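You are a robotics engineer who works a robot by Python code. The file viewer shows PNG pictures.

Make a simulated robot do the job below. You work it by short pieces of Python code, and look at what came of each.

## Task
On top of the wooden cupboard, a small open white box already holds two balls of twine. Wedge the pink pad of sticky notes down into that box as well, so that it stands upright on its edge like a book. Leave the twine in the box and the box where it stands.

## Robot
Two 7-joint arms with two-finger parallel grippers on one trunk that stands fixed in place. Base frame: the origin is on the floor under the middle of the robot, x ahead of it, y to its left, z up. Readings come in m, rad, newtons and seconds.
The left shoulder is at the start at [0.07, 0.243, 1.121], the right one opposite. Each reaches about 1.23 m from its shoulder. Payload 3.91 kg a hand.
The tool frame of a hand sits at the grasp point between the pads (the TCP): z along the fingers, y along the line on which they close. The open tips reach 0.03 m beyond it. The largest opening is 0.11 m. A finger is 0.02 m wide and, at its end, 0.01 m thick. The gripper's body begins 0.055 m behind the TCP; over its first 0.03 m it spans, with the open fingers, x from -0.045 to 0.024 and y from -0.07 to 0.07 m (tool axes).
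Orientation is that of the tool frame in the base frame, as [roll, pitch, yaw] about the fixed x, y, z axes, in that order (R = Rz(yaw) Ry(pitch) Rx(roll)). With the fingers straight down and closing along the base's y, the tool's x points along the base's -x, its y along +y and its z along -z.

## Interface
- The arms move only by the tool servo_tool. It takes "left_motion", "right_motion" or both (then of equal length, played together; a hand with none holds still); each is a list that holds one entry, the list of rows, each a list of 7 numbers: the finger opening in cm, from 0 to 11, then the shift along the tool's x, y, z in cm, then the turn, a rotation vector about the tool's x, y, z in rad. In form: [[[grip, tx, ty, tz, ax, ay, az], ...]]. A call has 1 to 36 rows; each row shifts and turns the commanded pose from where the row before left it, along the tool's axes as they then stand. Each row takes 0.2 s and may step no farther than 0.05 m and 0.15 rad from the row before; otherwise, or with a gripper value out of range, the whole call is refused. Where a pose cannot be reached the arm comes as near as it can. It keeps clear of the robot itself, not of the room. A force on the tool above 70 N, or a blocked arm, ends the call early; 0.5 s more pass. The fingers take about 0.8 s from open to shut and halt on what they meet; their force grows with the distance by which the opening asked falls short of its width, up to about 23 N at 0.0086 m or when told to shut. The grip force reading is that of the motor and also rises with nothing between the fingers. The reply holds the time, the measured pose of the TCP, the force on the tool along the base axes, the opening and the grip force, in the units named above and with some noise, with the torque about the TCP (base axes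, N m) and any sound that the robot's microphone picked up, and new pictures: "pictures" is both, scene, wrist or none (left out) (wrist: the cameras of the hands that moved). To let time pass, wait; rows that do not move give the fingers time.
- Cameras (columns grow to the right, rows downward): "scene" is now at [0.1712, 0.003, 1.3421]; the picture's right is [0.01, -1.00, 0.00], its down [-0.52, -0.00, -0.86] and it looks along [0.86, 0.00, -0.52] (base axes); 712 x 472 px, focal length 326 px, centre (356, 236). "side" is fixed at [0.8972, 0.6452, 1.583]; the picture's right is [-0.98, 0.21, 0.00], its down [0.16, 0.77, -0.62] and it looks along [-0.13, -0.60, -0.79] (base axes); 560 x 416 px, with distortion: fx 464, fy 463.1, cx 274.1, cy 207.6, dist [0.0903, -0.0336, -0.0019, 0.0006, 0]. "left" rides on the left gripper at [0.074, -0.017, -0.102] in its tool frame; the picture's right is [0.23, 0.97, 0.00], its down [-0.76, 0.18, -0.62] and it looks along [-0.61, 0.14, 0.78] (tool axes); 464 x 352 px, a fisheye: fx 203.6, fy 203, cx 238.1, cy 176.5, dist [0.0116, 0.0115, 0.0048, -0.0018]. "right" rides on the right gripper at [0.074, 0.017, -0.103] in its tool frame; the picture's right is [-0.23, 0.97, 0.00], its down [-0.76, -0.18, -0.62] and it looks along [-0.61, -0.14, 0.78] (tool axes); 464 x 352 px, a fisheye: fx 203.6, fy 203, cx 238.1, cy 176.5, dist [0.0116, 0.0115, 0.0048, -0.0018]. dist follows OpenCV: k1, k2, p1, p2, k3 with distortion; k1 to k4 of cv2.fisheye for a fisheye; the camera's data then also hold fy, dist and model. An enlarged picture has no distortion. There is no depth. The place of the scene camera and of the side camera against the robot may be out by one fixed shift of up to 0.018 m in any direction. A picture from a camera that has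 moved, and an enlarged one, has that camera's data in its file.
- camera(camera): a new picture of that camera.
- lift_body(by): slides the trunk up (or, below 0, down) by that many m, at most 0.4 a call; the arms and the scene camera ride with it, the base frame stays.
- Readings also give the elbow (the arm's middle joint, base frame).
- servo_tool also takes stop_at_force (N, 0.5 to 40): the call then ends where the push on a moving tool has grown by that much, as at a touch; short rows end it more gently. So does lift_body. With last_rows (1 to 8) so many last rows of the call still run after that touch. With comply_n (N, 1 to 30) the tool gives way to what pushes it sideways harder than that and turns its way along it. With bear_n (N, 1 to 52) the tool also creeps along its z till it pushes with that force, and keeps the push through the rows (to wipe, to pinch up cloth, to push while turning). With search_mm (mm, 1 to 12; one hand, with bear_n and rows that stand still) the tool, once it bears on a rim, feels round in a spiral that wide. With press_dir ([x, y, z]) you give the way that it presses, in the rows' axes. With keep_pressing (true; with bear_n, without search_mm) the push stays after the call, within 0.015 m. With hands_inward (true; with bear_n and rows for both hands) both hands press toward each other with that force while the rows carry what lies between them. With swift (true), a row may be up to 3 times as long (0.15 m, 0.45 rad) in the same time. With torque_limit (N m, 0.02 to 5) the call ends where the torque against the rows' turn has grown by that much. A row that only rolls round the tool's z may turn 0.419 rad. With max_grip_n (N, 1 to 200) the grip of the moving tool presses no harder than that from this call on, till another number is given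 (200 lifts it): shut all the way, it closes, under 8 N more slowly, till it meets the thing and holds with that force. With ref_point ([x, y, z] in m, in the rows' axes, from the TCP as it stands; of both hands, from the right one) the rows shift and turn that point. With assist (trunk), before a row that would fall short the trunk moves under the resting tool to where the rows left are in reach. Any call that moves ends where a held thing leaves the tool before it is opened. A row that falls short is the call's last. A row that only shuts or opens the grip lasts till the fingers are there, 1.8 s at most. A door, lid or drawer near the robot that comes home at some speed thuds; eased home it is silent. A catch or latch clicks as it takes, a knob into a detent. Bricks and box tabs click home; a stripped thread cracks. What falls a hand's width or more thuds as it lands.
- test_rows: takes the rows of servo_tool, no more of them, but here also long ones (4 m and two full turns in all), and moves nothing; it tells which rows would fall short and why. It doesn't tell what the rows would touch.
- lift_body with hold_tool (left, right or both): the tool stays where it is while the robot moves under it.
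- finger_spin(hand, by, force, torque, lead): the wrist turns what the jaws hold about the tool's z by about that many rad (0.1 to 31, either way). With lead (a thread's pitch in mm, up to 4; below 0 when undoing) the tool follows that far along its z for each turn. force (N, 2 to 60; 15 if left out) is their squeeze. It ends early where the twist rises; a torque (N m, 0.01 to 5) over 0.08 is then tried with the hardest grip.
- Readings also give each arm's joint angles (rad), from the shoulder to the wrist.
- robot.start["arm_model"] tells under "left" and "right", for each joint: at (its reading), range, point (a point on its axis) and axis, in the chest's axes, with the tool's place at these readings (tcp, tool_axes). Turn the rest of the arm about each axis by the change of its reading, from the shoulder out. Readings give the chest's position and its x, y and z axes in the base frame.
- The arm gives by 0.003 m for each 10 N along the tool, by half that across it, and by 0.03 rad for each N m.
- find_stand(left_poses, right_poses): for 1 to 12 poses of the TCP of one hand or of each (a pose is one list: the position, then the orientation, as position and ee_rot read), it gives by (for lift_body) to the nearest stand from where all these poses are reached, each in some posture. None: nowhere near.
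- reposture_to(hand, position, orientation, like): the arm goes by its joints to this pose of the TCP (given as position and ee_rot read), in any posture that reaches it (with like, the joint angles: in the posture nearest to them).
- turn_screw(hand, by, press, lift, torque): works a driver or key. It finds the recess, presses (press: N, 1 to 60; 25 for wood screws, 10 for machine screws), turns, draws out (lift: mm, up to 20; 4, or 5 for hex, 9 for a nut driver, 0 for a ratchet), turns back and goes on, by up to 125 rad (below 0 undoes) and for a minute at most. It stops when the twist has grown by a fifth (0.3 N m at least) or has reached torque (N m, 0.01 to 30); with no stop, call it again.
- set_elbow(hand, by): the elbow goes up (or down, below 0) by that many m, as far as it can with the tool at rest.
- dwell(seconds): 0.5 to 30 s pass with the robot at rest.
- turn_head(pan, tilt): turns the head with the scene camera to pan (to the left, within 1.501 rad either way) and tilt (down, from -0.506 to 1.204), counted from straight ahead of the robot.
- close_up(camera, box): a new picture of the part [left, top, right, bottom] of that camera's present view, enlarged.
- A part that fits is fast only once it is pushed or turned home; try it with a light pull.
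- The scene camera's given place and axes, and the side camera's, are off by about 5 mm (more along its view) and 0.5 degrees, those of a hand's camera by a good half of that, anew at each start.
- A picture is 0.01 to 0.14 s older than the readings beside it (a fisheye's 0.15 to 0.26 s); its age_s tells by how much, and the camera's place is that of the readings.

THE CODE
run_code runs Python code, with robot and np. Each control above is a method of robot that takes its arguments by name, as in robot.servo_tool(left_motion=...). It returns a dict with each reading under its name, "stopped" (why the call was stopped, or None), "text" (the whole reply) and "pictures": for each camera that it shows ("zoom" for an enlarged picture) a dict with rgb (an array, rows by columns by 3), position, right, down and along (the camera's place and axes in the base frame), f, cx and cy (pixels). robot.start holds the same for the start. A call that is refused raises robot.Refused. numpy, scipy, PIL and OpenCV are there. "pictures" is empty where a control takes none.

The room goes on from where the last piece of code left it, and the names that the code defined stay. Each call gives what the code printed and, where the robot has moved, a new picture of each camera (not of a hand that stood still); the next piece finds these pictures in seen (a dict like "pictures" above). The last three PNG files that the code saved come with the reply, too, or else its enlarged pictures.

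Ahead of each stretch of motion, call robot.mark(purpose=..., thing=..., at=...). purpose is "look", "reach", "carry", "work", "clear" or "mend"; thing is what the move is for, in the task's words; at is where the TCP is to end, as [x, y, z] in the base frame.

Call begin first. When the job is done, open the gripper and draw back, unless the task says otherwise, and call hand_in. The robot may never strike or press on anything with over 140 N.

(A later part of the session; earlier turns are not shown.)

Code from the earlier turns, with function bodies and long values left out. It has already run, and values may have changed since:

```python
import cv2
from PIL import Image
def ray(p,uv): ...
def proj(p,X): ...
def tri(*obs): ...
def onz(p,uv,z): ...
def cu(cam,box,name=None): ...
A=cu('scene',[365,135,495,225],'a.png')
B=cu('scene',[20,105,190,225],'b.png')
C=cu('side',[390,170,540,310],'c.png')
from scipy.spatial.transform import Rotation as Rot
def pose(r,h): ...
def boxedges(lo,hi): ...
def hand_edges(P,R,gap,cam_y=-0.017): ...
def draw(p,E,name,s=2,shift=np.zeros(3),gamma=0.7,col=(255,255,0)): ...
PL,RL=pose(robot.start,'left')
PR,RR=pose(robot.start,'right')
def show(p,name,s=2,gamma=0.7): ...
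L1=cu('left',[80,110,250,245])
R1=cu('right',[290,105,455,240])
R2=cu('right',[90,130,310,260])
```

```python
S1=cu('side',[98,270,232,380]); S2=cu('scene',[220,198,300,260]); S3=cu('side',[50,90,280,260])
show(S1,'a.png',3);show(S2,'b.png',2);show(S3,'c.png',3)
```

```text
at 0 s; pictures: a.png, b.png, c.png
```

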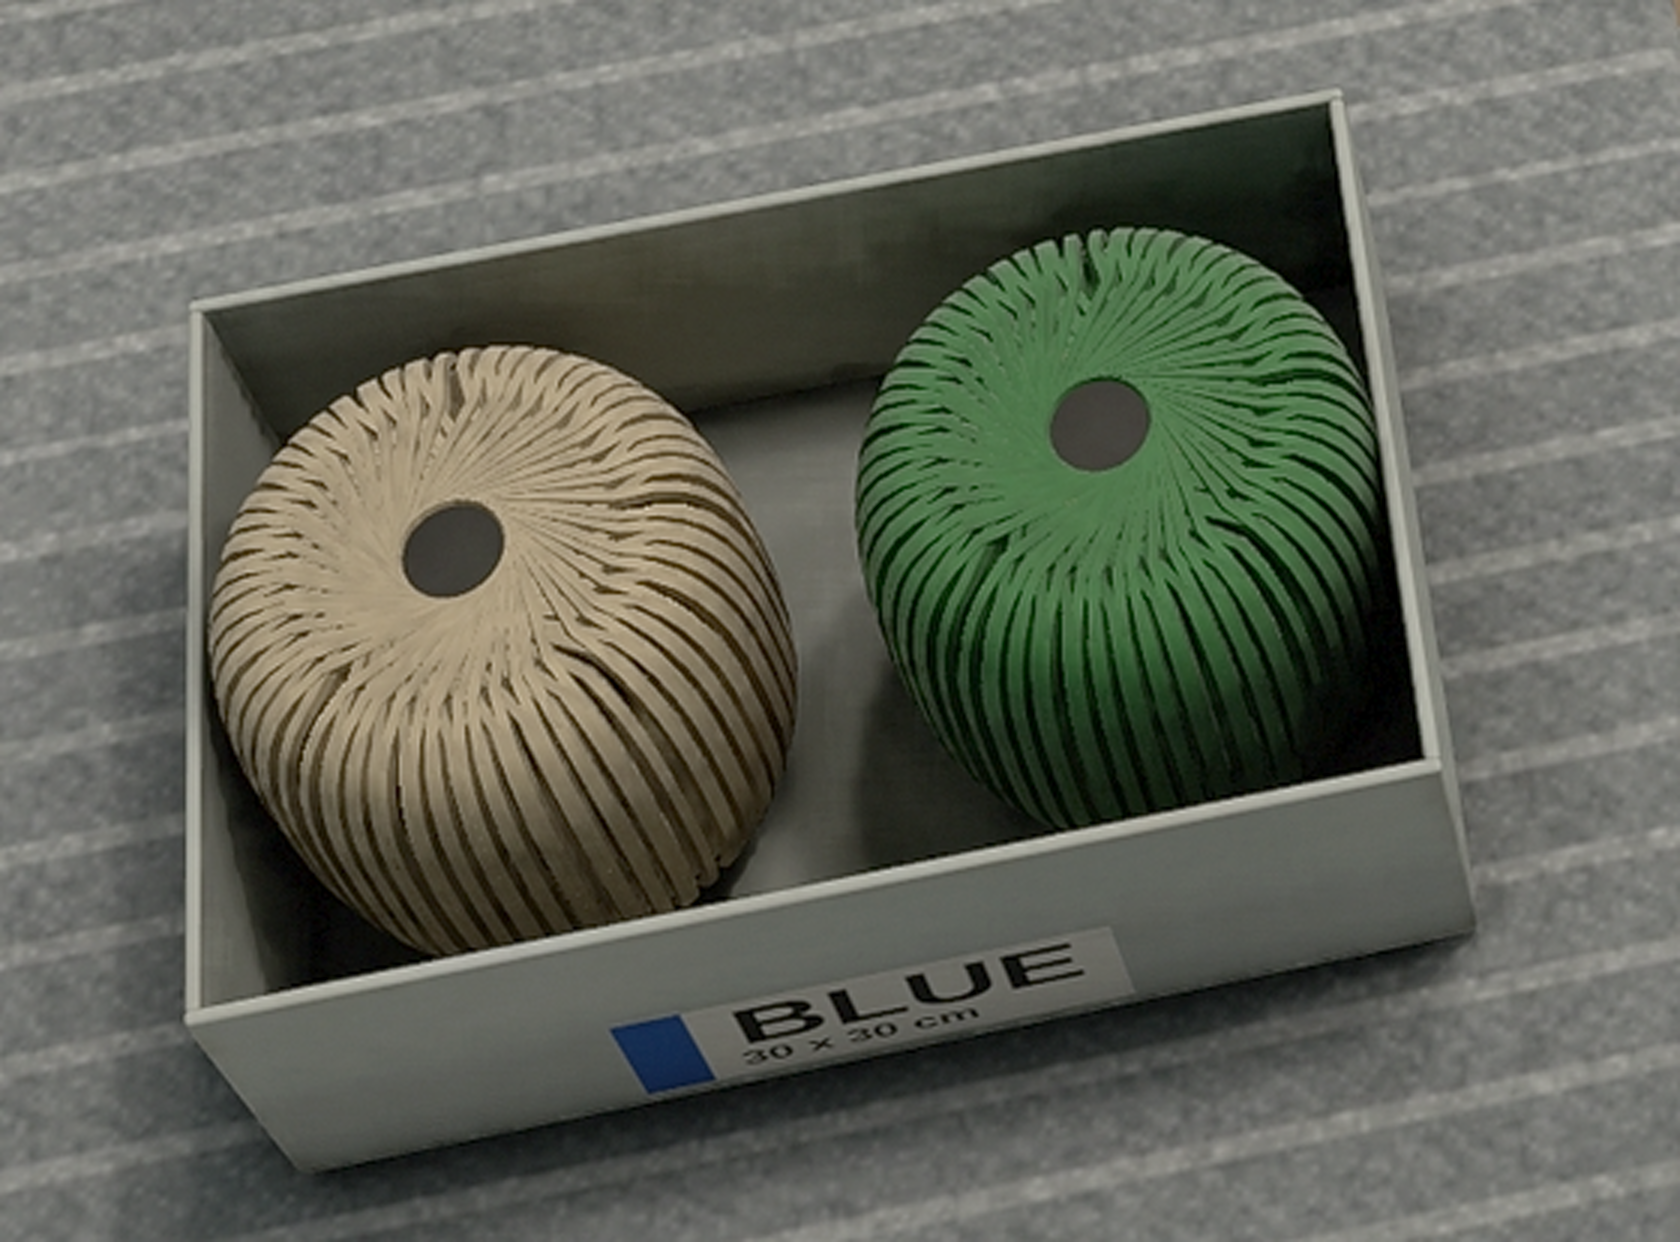

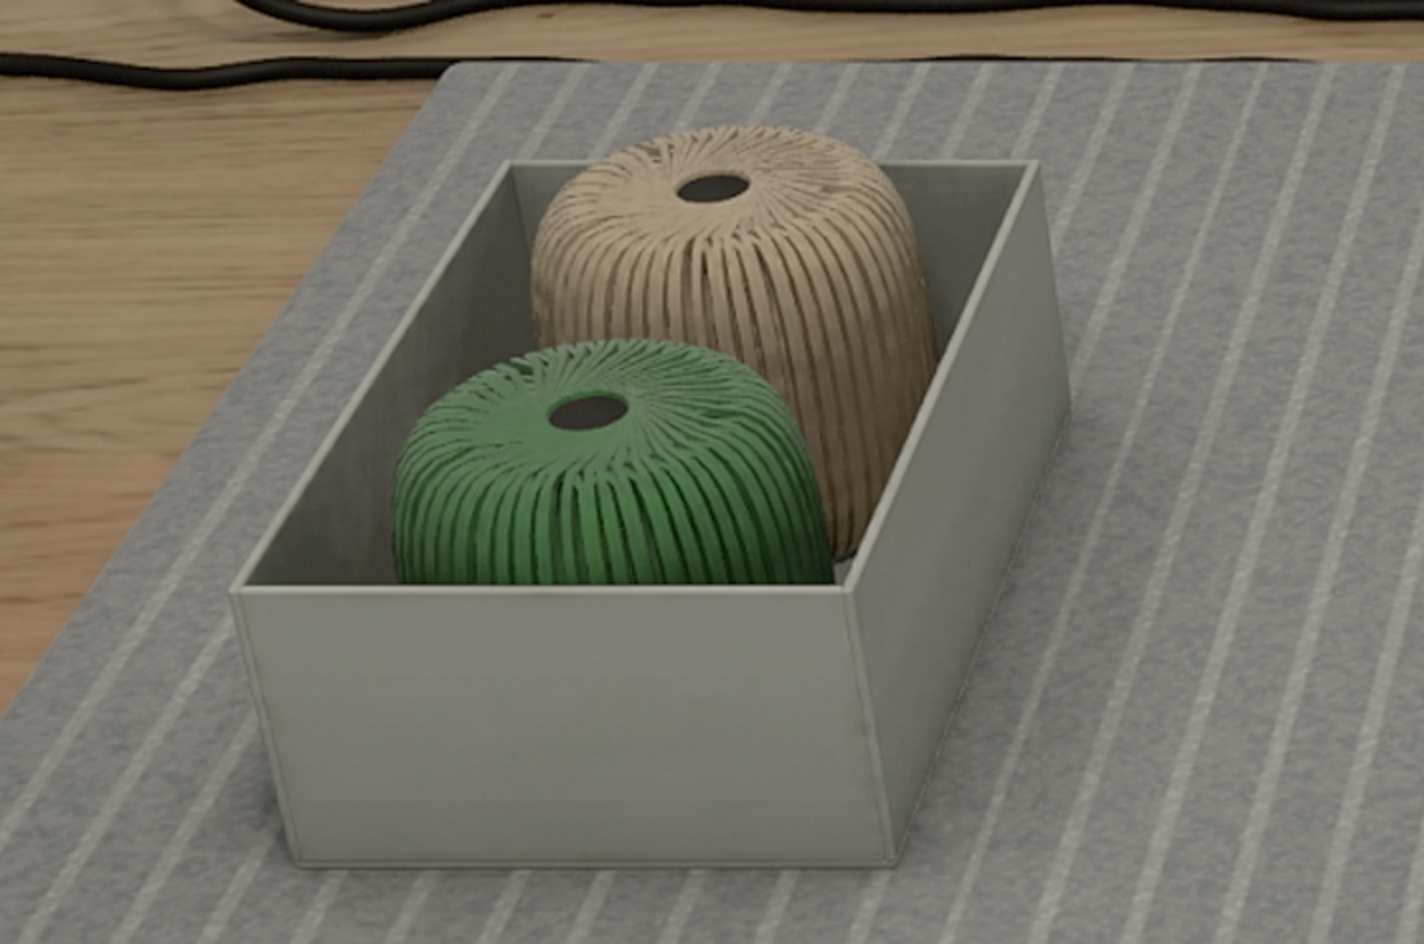

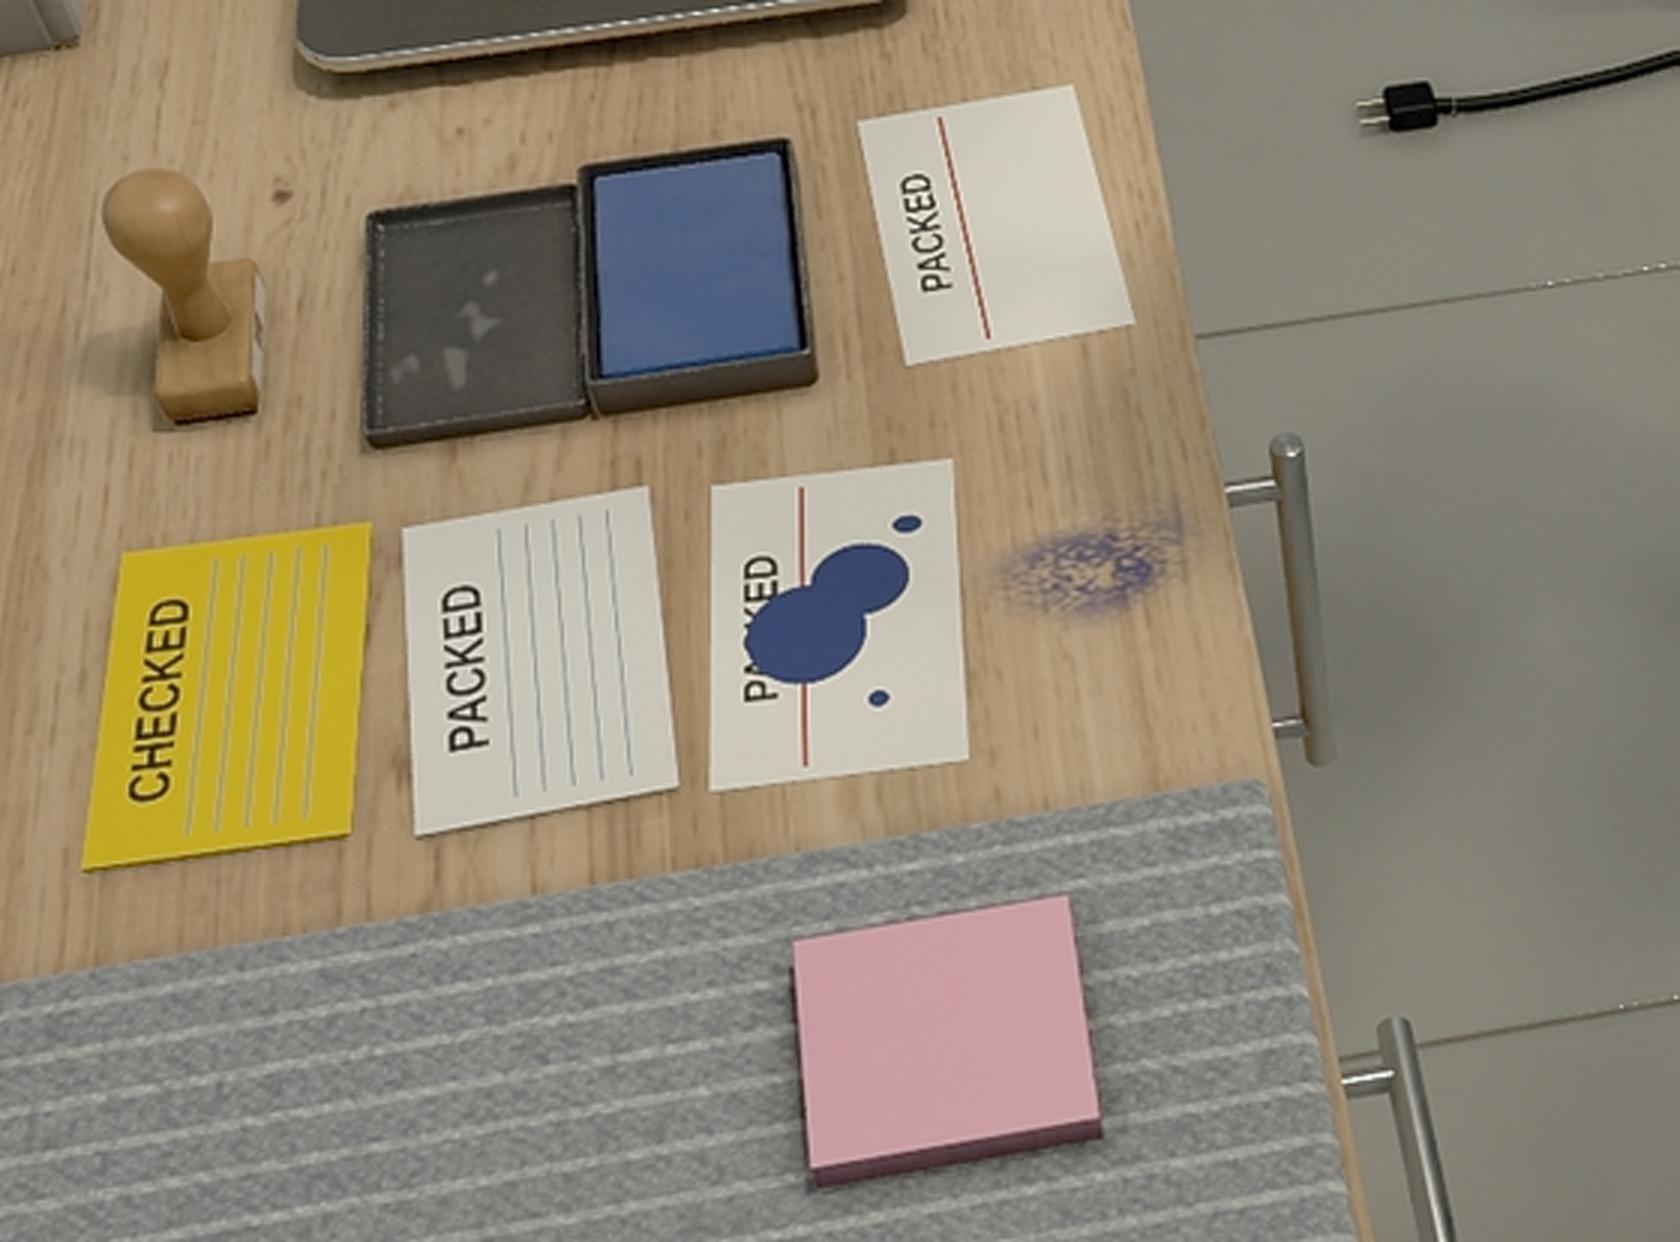

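```python
S4=cu('scene',[290,215,490,335]); show(S4,'a.png',2)
L2=cu('left',[270,140,385,270]); show(L2,'b.png',3)
S5=cu('side',[250,0,345,70]); show(S5,'c.png',2)
```

```text
at 0 s; pictures: a.png, b.png, c.png
```

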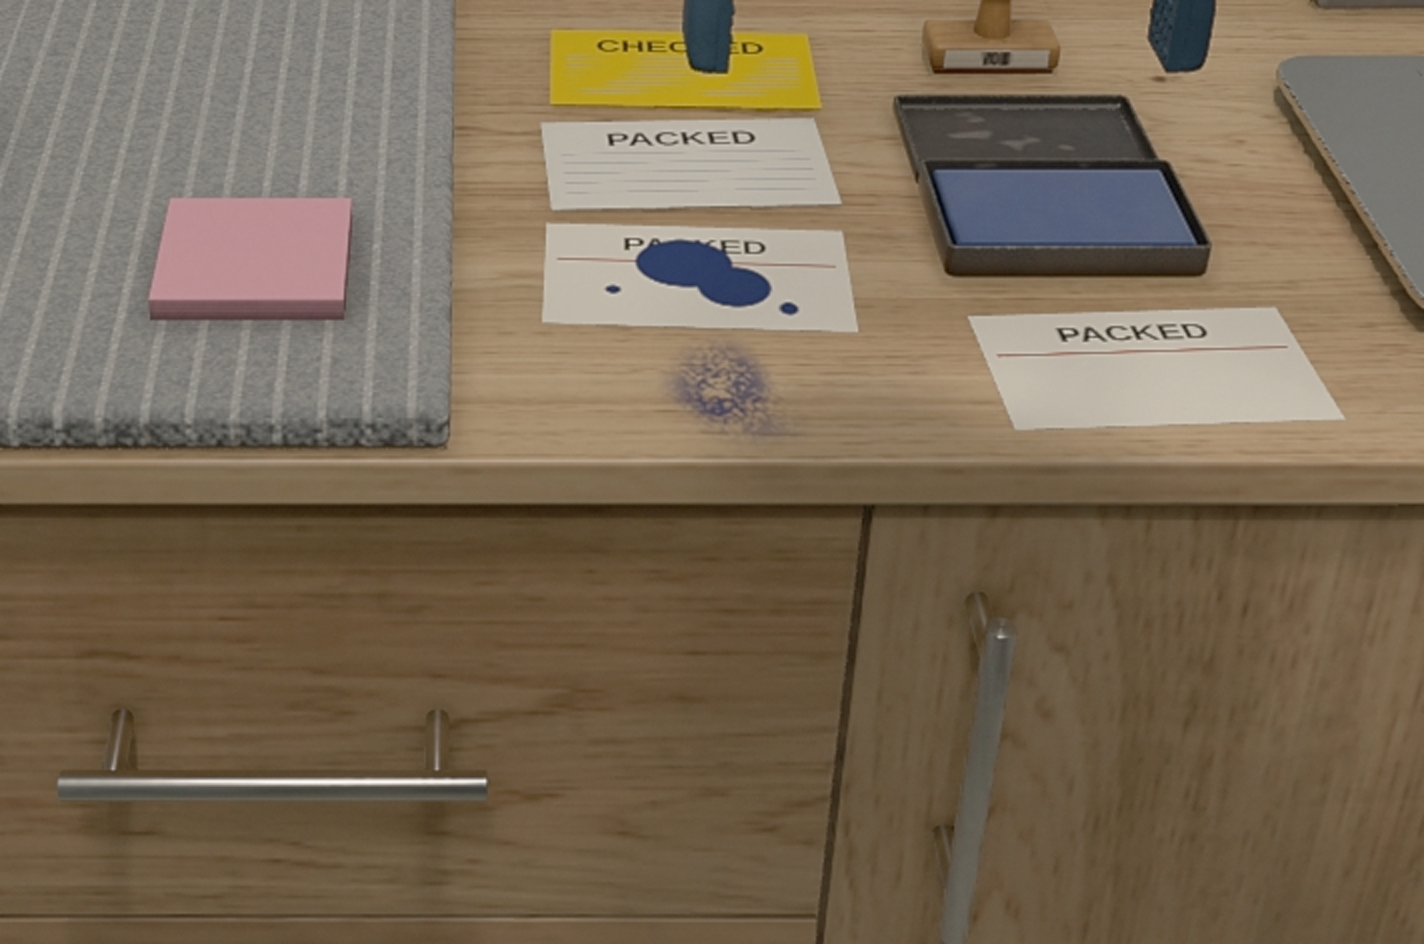

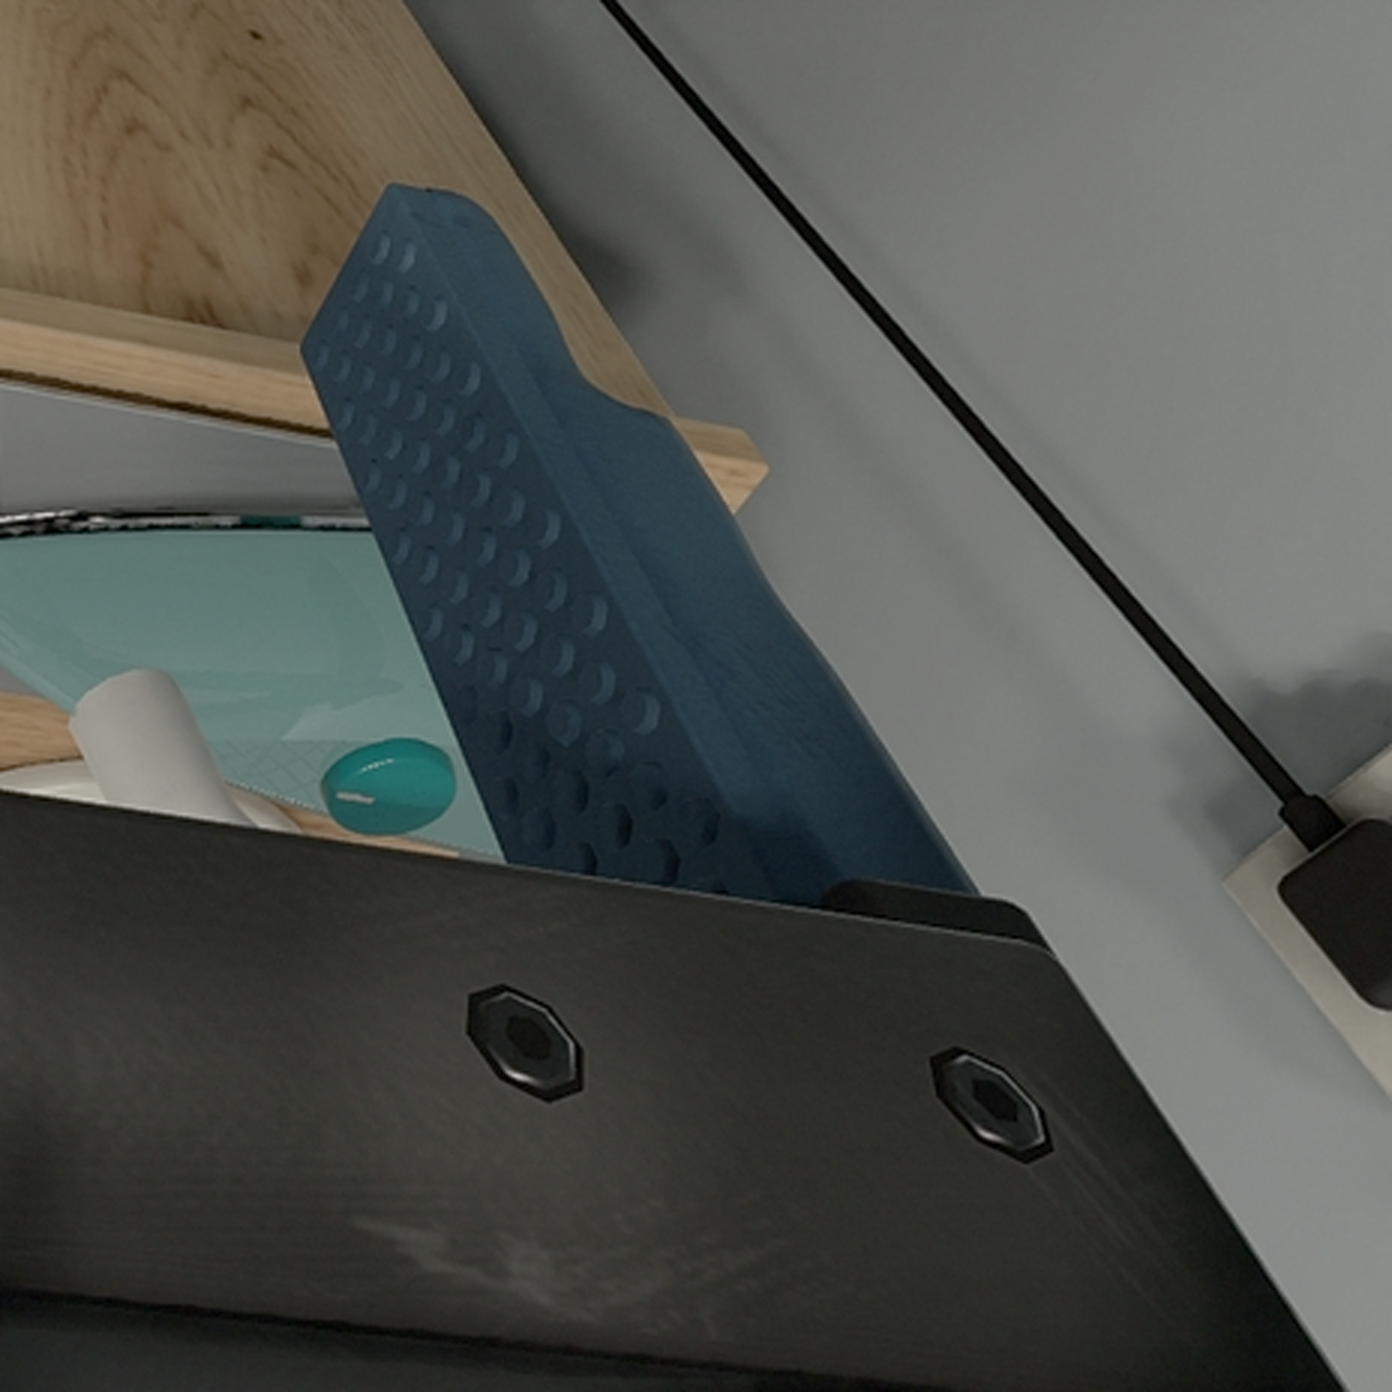

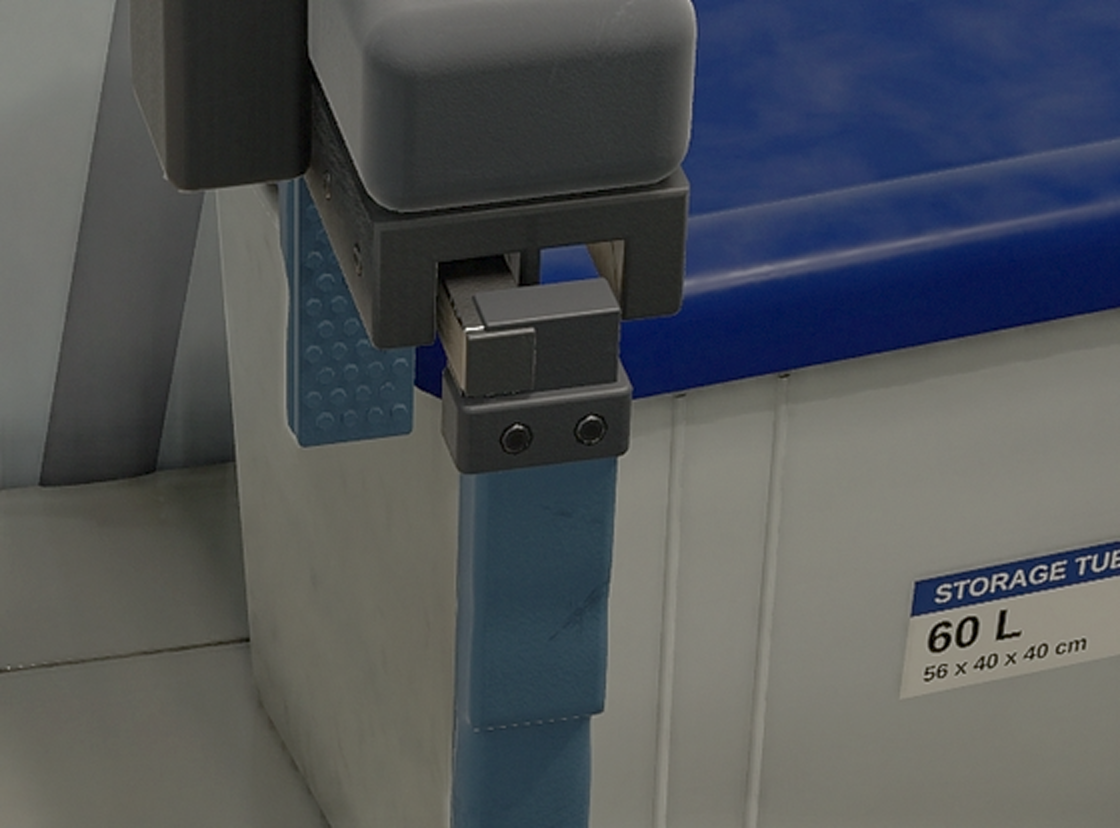

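```python
from scipy.optimize import least_squares
ST0={'left':(PL,RL,0.11),'right':(PR,RR,0.11)}
OBS=[]
def add(p,cam,s,st,d,sig=1.5):
    for k,uv in d.items():
        OBS.append((p,cam,st,k,(np.array(uv,float)+0.5)/s-0.5,sig/s))
T=lambda h,sx,sy:('T',h,sx,sy); Sc=lambda h,sx,i:('S',h,sx,i)
l,r='left','right'
add(L1,l,3,ST0,{T(l,1,-1):(811,338),T(l,-1,-1):(815,492),Sc(l,1,-2):(386,1001),Sc(l,1,-1):(881,1067)},4)
add(L2,l,3,ST0,{T(l,1,1):(390,184),T(l,-1,1):(300,348),Sc(l,1,1):(525,1043),Sc(l,1,2):(992,1105)},4)
add(R1,r,3,ST0,{T(r,1,1):(113,460),T(r,-1,1):(112,574),Sc(r,1,1):(50,955),Sc(r,1,2):(409,908)},4)
add(R2,r,3,ST0,{T(r,1,-1):(581,422),T(r,-1,-1):(638,526),Sc(r,1,-2):(176,977),Sc(r,1,-1):(469,939),Sc(r,1,1):(1314,827)},4)
add(A,'scene',2,ST0,{Sc(r,1,2):(422,389),Sc(r,1,1):(555,389),Sc(r,1,-1):(880,388),Sc(r,1,-2):(1012,388),T(r,1,1):(316,880),T(r,1,-1):(961,880),T(r,-1,-1):(935,832)},3)
add(B,'scene',2,ST0,{Sc(l,1,2):(303,414),Sc(l,1,1):(420,414),Sc(l,1,-1):(705,413),Sc(l,1,-2):(821,413),T(l,1,1):(535,852),T(l,-1,1):(600,811)},3)
add(C,'side',2,ST0,{Sc(l,-1,1):(447,302),Sc(l,-1,2):(499,400),T(l,-1,-1):(228,256)},3)
add(S5,'side',2,ST0,{Sc(r,-1,1):(327,186),Sc(r,-1,2):(357,261),T(r,-1,-1):(300,447),T(r,1,-1):(412,433)},3)
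add(S1,'side',3,ST0,dict(bFR=(190,301),bNR=(1341,90),bNL=(1440,769),bFL=(186,1023),bNLb=(1476,930),tan=(453,549),green=(1100,424)),2)
add(S2,'scene',2,ST0,dict(bFL=(507,160),bFR=(1039,160),bNR=(852,595),bNL=(230,595),bNLb=(294,868),tan=(713,188),green=(588,412)),2)
add(L1,l,3,ST0,dict(bNR=(752,770),bNL=(1057,818),green=(893,895),pNR=(292,611),d1=(69,618),c1NL=(134,585),c1FL=(180,725),hR=(333,187),hL=(744,273)),2)
add(R1,r,3,ST0,dict(bNR=(752,652),bNL=(1079,598),bFL=(853,888),green=(893,725),tan=(789,873),pFR=(210,789),hR=(20,390),hL=(338,320)),2)
add(R2,r,3,ST0,dict(c1NL=(1304,542),c1FL=(1302,658),c1NR=(1029,577),c1FR=(1050,689),d1=(1242,591),d2=(1088,594),c2NL=(888,486),c2FL=(939,610),c2FR=(700,661),c2NR=(631,548),hR=(1280,174),dh=(884,328)))
add(S3,'side',3,ST0,dict(c1NR=(952,459),c1FR=(712,486),c1FL=(710,791),c1NL=(969,759),d1=(878,698),d2=(906,523),c2NR=(1073,85),c2FR=(858,122),c2FL=(907,365),c2NL=(1134,323),pFR=(793,941),pNR=(1068,896),pNL=(1099,1118),pFL=(812,1168),pNLb=(1102,1136),dh=(1287,447)))
add(S4,'scene',2,ST0,dict(c1FL=(547,223),c1FR=(842,231),c1NR=(858,332),c1NL=(542,322),d1=(613,289),d2=(789,308),c2FL=(968,316),c2FR=(1276,307),c2NR=(1345,419),c2NL=(1015,429),pFL=(170,198),pFR=(351,198),pNR=(344,300),pNL=(149,300),pNLb=(151,319),hR=(487,788),hL=(59,785),dh=(1001,629)))
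CAMS=['scene','side','left','right']
def corr(p,cam,c):
    i=CAMS.index(cam); M=np.stack([p['right'],p['down'],p['along']],1)
    q=dict(p); q['position']=np.array(p['position'])+M@c[6*i:6*i+3]+(c[24:27] if i<2 else 0)
    M2=M@Rot.from_rotvec(c[6*i+3:6*i+6]).as_matrix()
    q['right'],q['down'],q['along']=M2.T
    return q
def pin(p,X):
    d=X-p['position']; z=d@p['along']
    return np.array([p['cx']+p['f']*(d@p['right'])/z,p['cy']+p['f']*(d@p['down'])/z])
def bundle(verbose=True):
    global CAL,W,HP
    names=sorted({o[3] for o in OBS if isinstance(o[3],str)})
    names=[n for n in names if sum(o[3]==n for o in OBS)>1]
    X0=np.array([tri(*[(o[0],o[4]) for o in OBS if o[3]==n])[0] for n in names])
    h0=np.array([.01,.03,.022,.025,.045,-.067]); hs=np.array([.0005,.0007,.01,.01,.01,.01])
    cs=np.r_[[.004,.004,.007,.008,.008,.008]*2,[.002,.002,.003,.005,.005,.005]*2,[.01]*3]
    use=[o for o in OBS if not isinstance(o[3],str) or o[3] in names]
    def res(x):
        c=x[:27];h=x[27:33];X=x[33:].reshape(-1,3);out=[];cache={}
        for p,cam,st,k,uv,sig in use:
            if id(p) not in cache: cache[id(p)]=corr(p,cam,c)
            if isinstance(k,str): P=X[names.index(k)]
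            else:
                P0,R0,g=st[k[1]]
                P=P0+R0@(np.array([k[2]*h[0],k[3]*g/2,h[1]]) if k[0]=='T' else np.array([k[2]*h[2],np.sign(k[3])*h[2+abs(k[3])],h[5]]))
            out.append((pin(cache[id(p)],P)-uv)/sig)
        return np.r_[np.ravel(out),c/cs,(h-h0)/hs]
    s=least_squares(res,np.r_[np.zeros(27),h0,X0.ravel()],loss='soft_l1',x_scale=0.001)
    CAL=s.x[:27];HP=s.x[27:33];W=dict(zip(names,s.x[33:].reshape(-1,3)))
    sd=np.sqrt(np.diag(np.linalg.inv(s.jac.T@s.jac)))
    e=s.fun[:2*len(use)].reshape(-1,2)
    print('rms',np.sqrt((e**2).mean()),'\n',CAL[:24].reshape(4,6),CAL[24:],HP)
    for o,ee in zip(use,e):
        if np.abs(ee).max()>2: print('big',o[1],o[3],ee)
    for i,n in enumerate(names): print(n,W[n],sd[33+3*i:36+3*i])
bundle()
```

```text
rms 0.474716117349415 
 [[ 0.0011 -0.0002  0.0069  0.0002  0.0047  0.004 ]
 [ 0.0011  0.0009 -0.0007  0.0036  0.0014  0.0053]
 [ 0.0001 -0.005   0.0015 -0.0016 -0.0023 -0.0003]
 [ 0.0023 -0.0016  0.0024 -0.0087 -0.0035 -0.0079]] [ 0.0038  0.     -0.0088] [ 0.0095  0.0295  0.023   0.0251  0.0457 -0.0636]
big scene hR [-0.5489 -2.5595]
bFL [1.0933 0.3431 0.8779] [0.0012 0.0005 0.0016]
bFR [1.093  0.2341 0.8783] [0.0011 0.0006 0.0016]
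bNL [0.9244 0.3432 0.8769] [0.0009 0.0004 0.0013]
bNLb [0.9248 0.3434 0.8186] [0.001  0.0004 0.0014]
bNR [0.9242 0.234  0.8771] [0.0008 0.0004 0.0013]
c1FL [ 1.0306 -0.031   0.8018] [0.001  0.0008 0.0015]
c1FR [ 1.0239 -0.1573  0.8022] [0.001  0.001  0.0016]
c1NL [ 0.9551 -0.0268  0.802 ] [0.001  0.0007 0.0014]
c1NR [ 0.9484 -0.1533  0.8019] [0.0009 0.0009 0.0015]
c2FL [ 0.9588 -0.1993  0.8025] [0.0009 0.001  0.0015]
c2FR [ 0.9653 -0.3254  0.8027] [0.0009 0.0013 0.0016]
c2NL [ 0.8837 -0.2032  0.8024] [0.0009 0.0009 0.0014]
c2NR [ 0.8898 -0.3289  0.8029] [0.0009 0.0013 0.0015]
d1 [ 0.9793 -0.0569  0.8018] [0.001  0.0008 0.0015]
d2 [ 0.965  -0.1278  0.8021] [0.0009 0.0009 0.0015]
dh [ 0.8387 -0.1962  0.7427] [0.0009 0.0009 0.0016]
green [0.9638 0.2888 0.8915] [0.0009 0.0004 0.0013]
hL [0.8379 0.163  0.6632] [0.0014 0.0006 0.0018]
hR [ 0.8381 -0.0042  0.6635] [0.0013 0.0007 0.0022]
pFL [1.0062 0.1273 0.8291] [0.001  0.0007 0.0015]
pFR [1.0063 0.0517 0.8292] [0.001  0.0007 0.0015]
pNL [0.9312 0.1271 0.8283] [0.0009 0.0006 0.0014]
pNLb [0.9315 0.1269 0.8194] [0.0009 0.0006 0.0014]
pNR [0.931  0.0515 0.8284] [0.0009 0.0007 0.0014]
tan [1.0535 0.2888 0.8917] [0.001  0.0005 0.0015]
at 0 s; pictures: none, as the robot has not moved
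```

```python
def axd(p,cam,s,uv,c):
    o,d=ray(corr(p,cam,CAL),(np.array(uv)+.5)/s-.5)
    t=-((o-c)[:2]@d[:2])/(d[:2]@d[:2]); X=o+t*d
    return round(np.linalg.norm((X-c)[:2])*1000,1),X
for uv in [(700,435),(735,490),(770,570),(792,630),(799,690),(790,740),(765,800),(210,620),(225,700),(255,770),(300,840),(360,905)]: print('tan',uv,*axd(S1,'side',3,uv,W['tan']))
for uv in [(880,385),(858,470),(856,520),(872,600),(905,675),(950,745),(1000,795),(1345,370),(1376,450)]: print('green',uv,*axd(S1,'side',3,uv,W['green']))
for uv in [(531,290),(534,340),(920,250),(937,350)]: print('tan s',uv,*axd(S2,'scene',2,uv,W['tan']))
for uv in [(390,520),(397,580),(815,490),(834,580)]: print('green s',uv,*axd(S2,'scene',2,uv,W['green']))
print('edge',onz(corr(S4,'scene',CAL),(120,231),.802),'mat',onz(corr(S4,'scene',CAL),(120,210),.819))
print('floor line',[ (lambda o,d:o+d*(0.2361-o[1])/d[1])(*ray(corr(S1,'side',CAL),(780/3,397/3)))])
def Rt(th,roll=0):
    th=np.radians(th)
    R=np.array([[-np.cos(th),0,-np.sin(th)],[0,1,0],[np.sin(th),0,-np.cos(th)]]).T
    return R@Rot.from_rotvec([0,0,np.radians(roll)]).as_matrix()
eul=lambda R:list(Rot.from_matrix(R).as_euler('xyz'))
for P,R in [([.925,.089,.846],Rt(55)),([.925,.089,.84],Rt(70)),([.99,.289,.905],Rt(35,180)),([1.025,.289,.90],Rt(-20)),([1.025,.289,1.0],Rt(-20)),([1.03,.289,1.0],Rt(-30))]:
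    print(robot.find_stand(left_poses=[P+eul(R)])['text'])
```

```text
tan (700, 435) 35.9 [1.0193 0.2777 0.89  ]
tan (735, 490) 37.2 [1.0181 0.2775 0.8713]
tan (770, 570) 37.0 [1.0182 0.2775 0.8447]
tan (792, 630) 36.3 [1.0189 0.2776 0.8242]
tan (799, 690) 33.6 [1.0216 0.2782 0.8049]
tan (790, 740) 29.3 [1.0258 0.2793 0.7904]
tan (765, 800) 22.1 [1.0327 0.2812 0.775 ]
tan (210, 620) 30.8 [1.0808 0.3031 0.9125]
tan (225, 700) 34.8 [1.0841 0.3053 0.893 ]
tan (255, 770) 36.6 [1.0856 0.3063 0.8723]
tan (300, 840) 36.9 [1.0859 0.3064 0.8478]
tan (360, 905) 35.1 [1.0844 0.3055 0.8202]
green (880, 385) 25.9 [0.9889 0.2951 0.9264]
green (858, 470) 32.7 [0.9953 0.2973 0.9081]
green (856, 520) 35.4 [0.9979 0.2983 0.8957]
green (872, 600) 37.6 [0.9999 0.2991 0.8723]
green (905, 675) 37.5 [0.9998 0.2991 0.8464]
green (950, 745) 35.4 [0.9978 0.2983 0.8184]
green (1000, 795) 31.4 [0.9941 0.2969 0.7942]
green (1345, 370) 34.8 [0.929  0.286  0.8879]
green (1376, 450) 36.5 [0.9273 0.286  0.8617]
tan s (531, 290) 37.0 [1.0405 0.3235 0.8759]
tan s (534, 340) 38.3 [1.0401 0.3246 0.8651]
tan s (920, 250) 37.4 [1.0637 0.2528 0.8728]
tan s (937, 350) 37.8 [1.0638 0.2524 0.85  ]
green s (390, 520) 36.8 [0.9496 0.3227 0.8772]
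green s (397, 580) 37.8 [0.9491 0.3236 0.8649]
green s (815, 490) 37.0 [0.9749 0.2535 0.8688]
green s (834, 580) 37.8 [0.9751 0.2528 0.8493]
edge [0.863  0.0869 0.802 ] mat [0.866  0.0863 0.819 ]
floor line [array([1.0188, 0.2361, 0.8196])]
by: 0.0
by: 0.0
by: 0.0
by: None
by: None
by: None
at 0 s; pictures: scene, side
```

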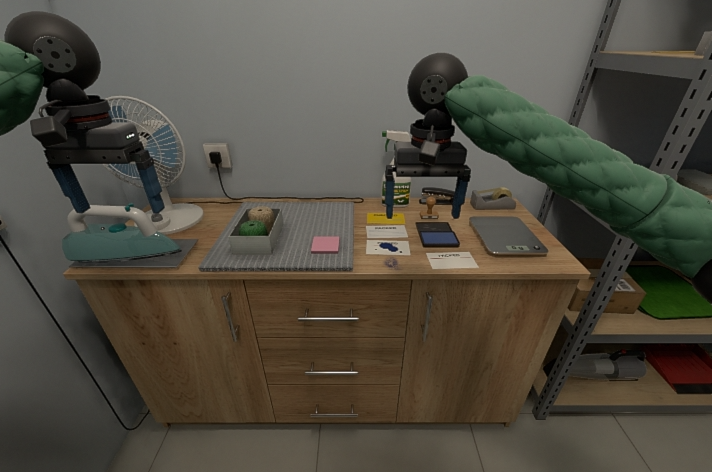

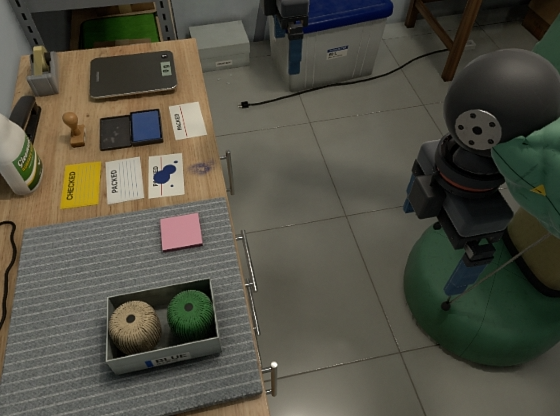

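```python
def rows_from(P0,R0,poses):
    rows=[]
    for P,R,g in poses:
        rows.append([float(g)]+[float(v) for v in R0.T@(P-P0)*100]+[float(v) for v in Rot.from_matrix(R0.T@R).as_rotvec()]); P0,R0=P,R
    return rows
def ease(n):
    t=np.arange(1,n+1)/n; return t*t*(3-2*t)
def line(P0,R0,g0,P1,R1,g1,n,e=True):
    rv=Rot.from_matrix(R0.T@R1).as_rotvec()
    return [(P0+(P1-P0)*s,R0@Rot.from_rotvec(rv*s).as_matrix(),g0+(g1-g0)*s) for s in (ease(n) if e else np.arange(1,n+1)/n)]
Rg=Rt(55)
corner=np.array([0.9311+0.010,0.0894,0.8195])
Pg=corner-Rg@np.array([.01,0,.03])
Ppre=Pg+np.array([-.025,0,.04])
print(Pg,Ppre)
for sg in (1,-1):
    poses=line(PL,RL,11,Ppre,Rg,10,4,False)+[(Pg,Rg,10),(Pg+[0,0,.08],Rg,10)]
    Pa=Pg+[0,0,.08];Pb=np.array([.985,.2886,1.0])
    for s in np.arange(1,9)/8: poses.append((Pa+(Pb-Pa)*s,Rt(55-20*s,sg*180*s),10))
    poses.append((Pb-[0,0,.097],Rt(35,180),10))
    print(sg,robot.test_rows(left_motion=[rows_from(PL,RL,poses)])['text'])
```

```text
[0.9223 0.0894 0.8449] [0.8973 0.0894 0.8849]
1 every row is in reach
-1 every row is in reach
at 0 s; pictures: scene, side
```

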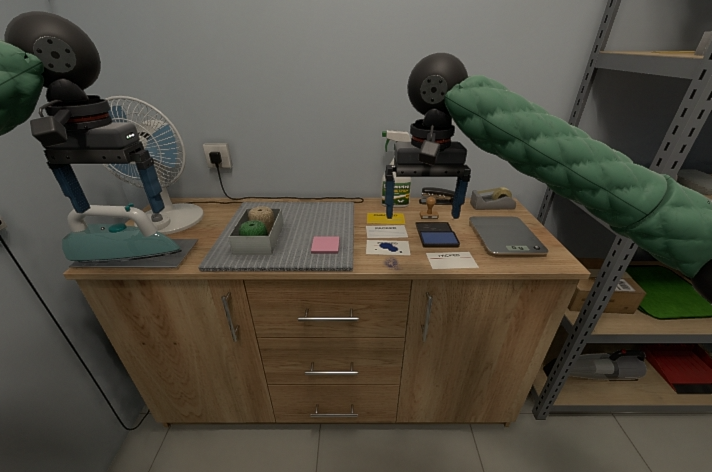

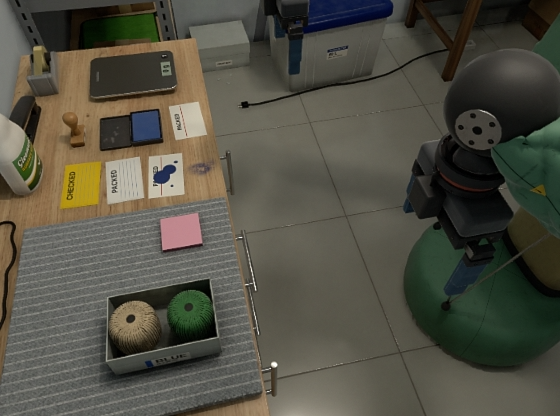

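```python
robot.mark(purpose='reach',thing='pink pad of sticky notes',at=[float(v) for v in Pg])
r1=robot.servo_tool(left_motion=[rows_from(PL,RL,line(PL,RL,11,Ppre,Rg,9.8,18))])
print(r1['text'])
P1,R1m=pose(r1,'left')
L3=cu('left',[110,60,370,250]); S6=cu('side',[145,165,275,275]); S7=cu('scene',[270,190,380,275])
show(L3,'a.png',3);show(S6,'b.png',2);show(S7,'c.png',2)
```

```text
time_s: 4.6
left_position: [0.8949, 0.0898, 0.8866]
left_ee_rot: [3.132, 0.962, 3.136]
left_wrist_force: [0.7, -0.1, -0.1]
left_wrist_torque: [-0.01, 0.01, -0.01]
left_finger_gap: 0.0971
left_grasp_force: 0.0
left_joint angles: [1.241, 0.637, -1.375, 1.847, 0.396, -1.292, 1.281]
left_elbow: [0.5036, 0.5331, 0.9819]
right_position: [0.7125, -0.1199, 1.081]
right_ee_rot: [-3.14, -0.002, -3.141]
right_wrist_force: [0.5, -0.8, -0.6]
right_wrist_torque: [-0.03, -0.01, 0.03]
right_finger_gap: 0.11
right_grasp_force: 0.0
right_joint angles: [1.401, 0.63, -1.045, 1.915, 1.571, -2.016, 1.246]
right_elbow: [0.5207, -0.5342, 1.0635]
left joints allow a turn about the tool's z of: [5.061, -2.793]
trunk travel left (down, up): [-0.566, 0.374]
chest position: [0.0107, -0.0005, 1.1215]
chest axes: [[0.9999, -0.0001, -0.0105], [0.0001, 1.0, 0.0001], [0.0105, -0.0001, 0.9999]]
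head pan, tilt: [0.007, 0.534]
at 5 s; pictures: scene, left, side, a.png, b.png, c.png
```

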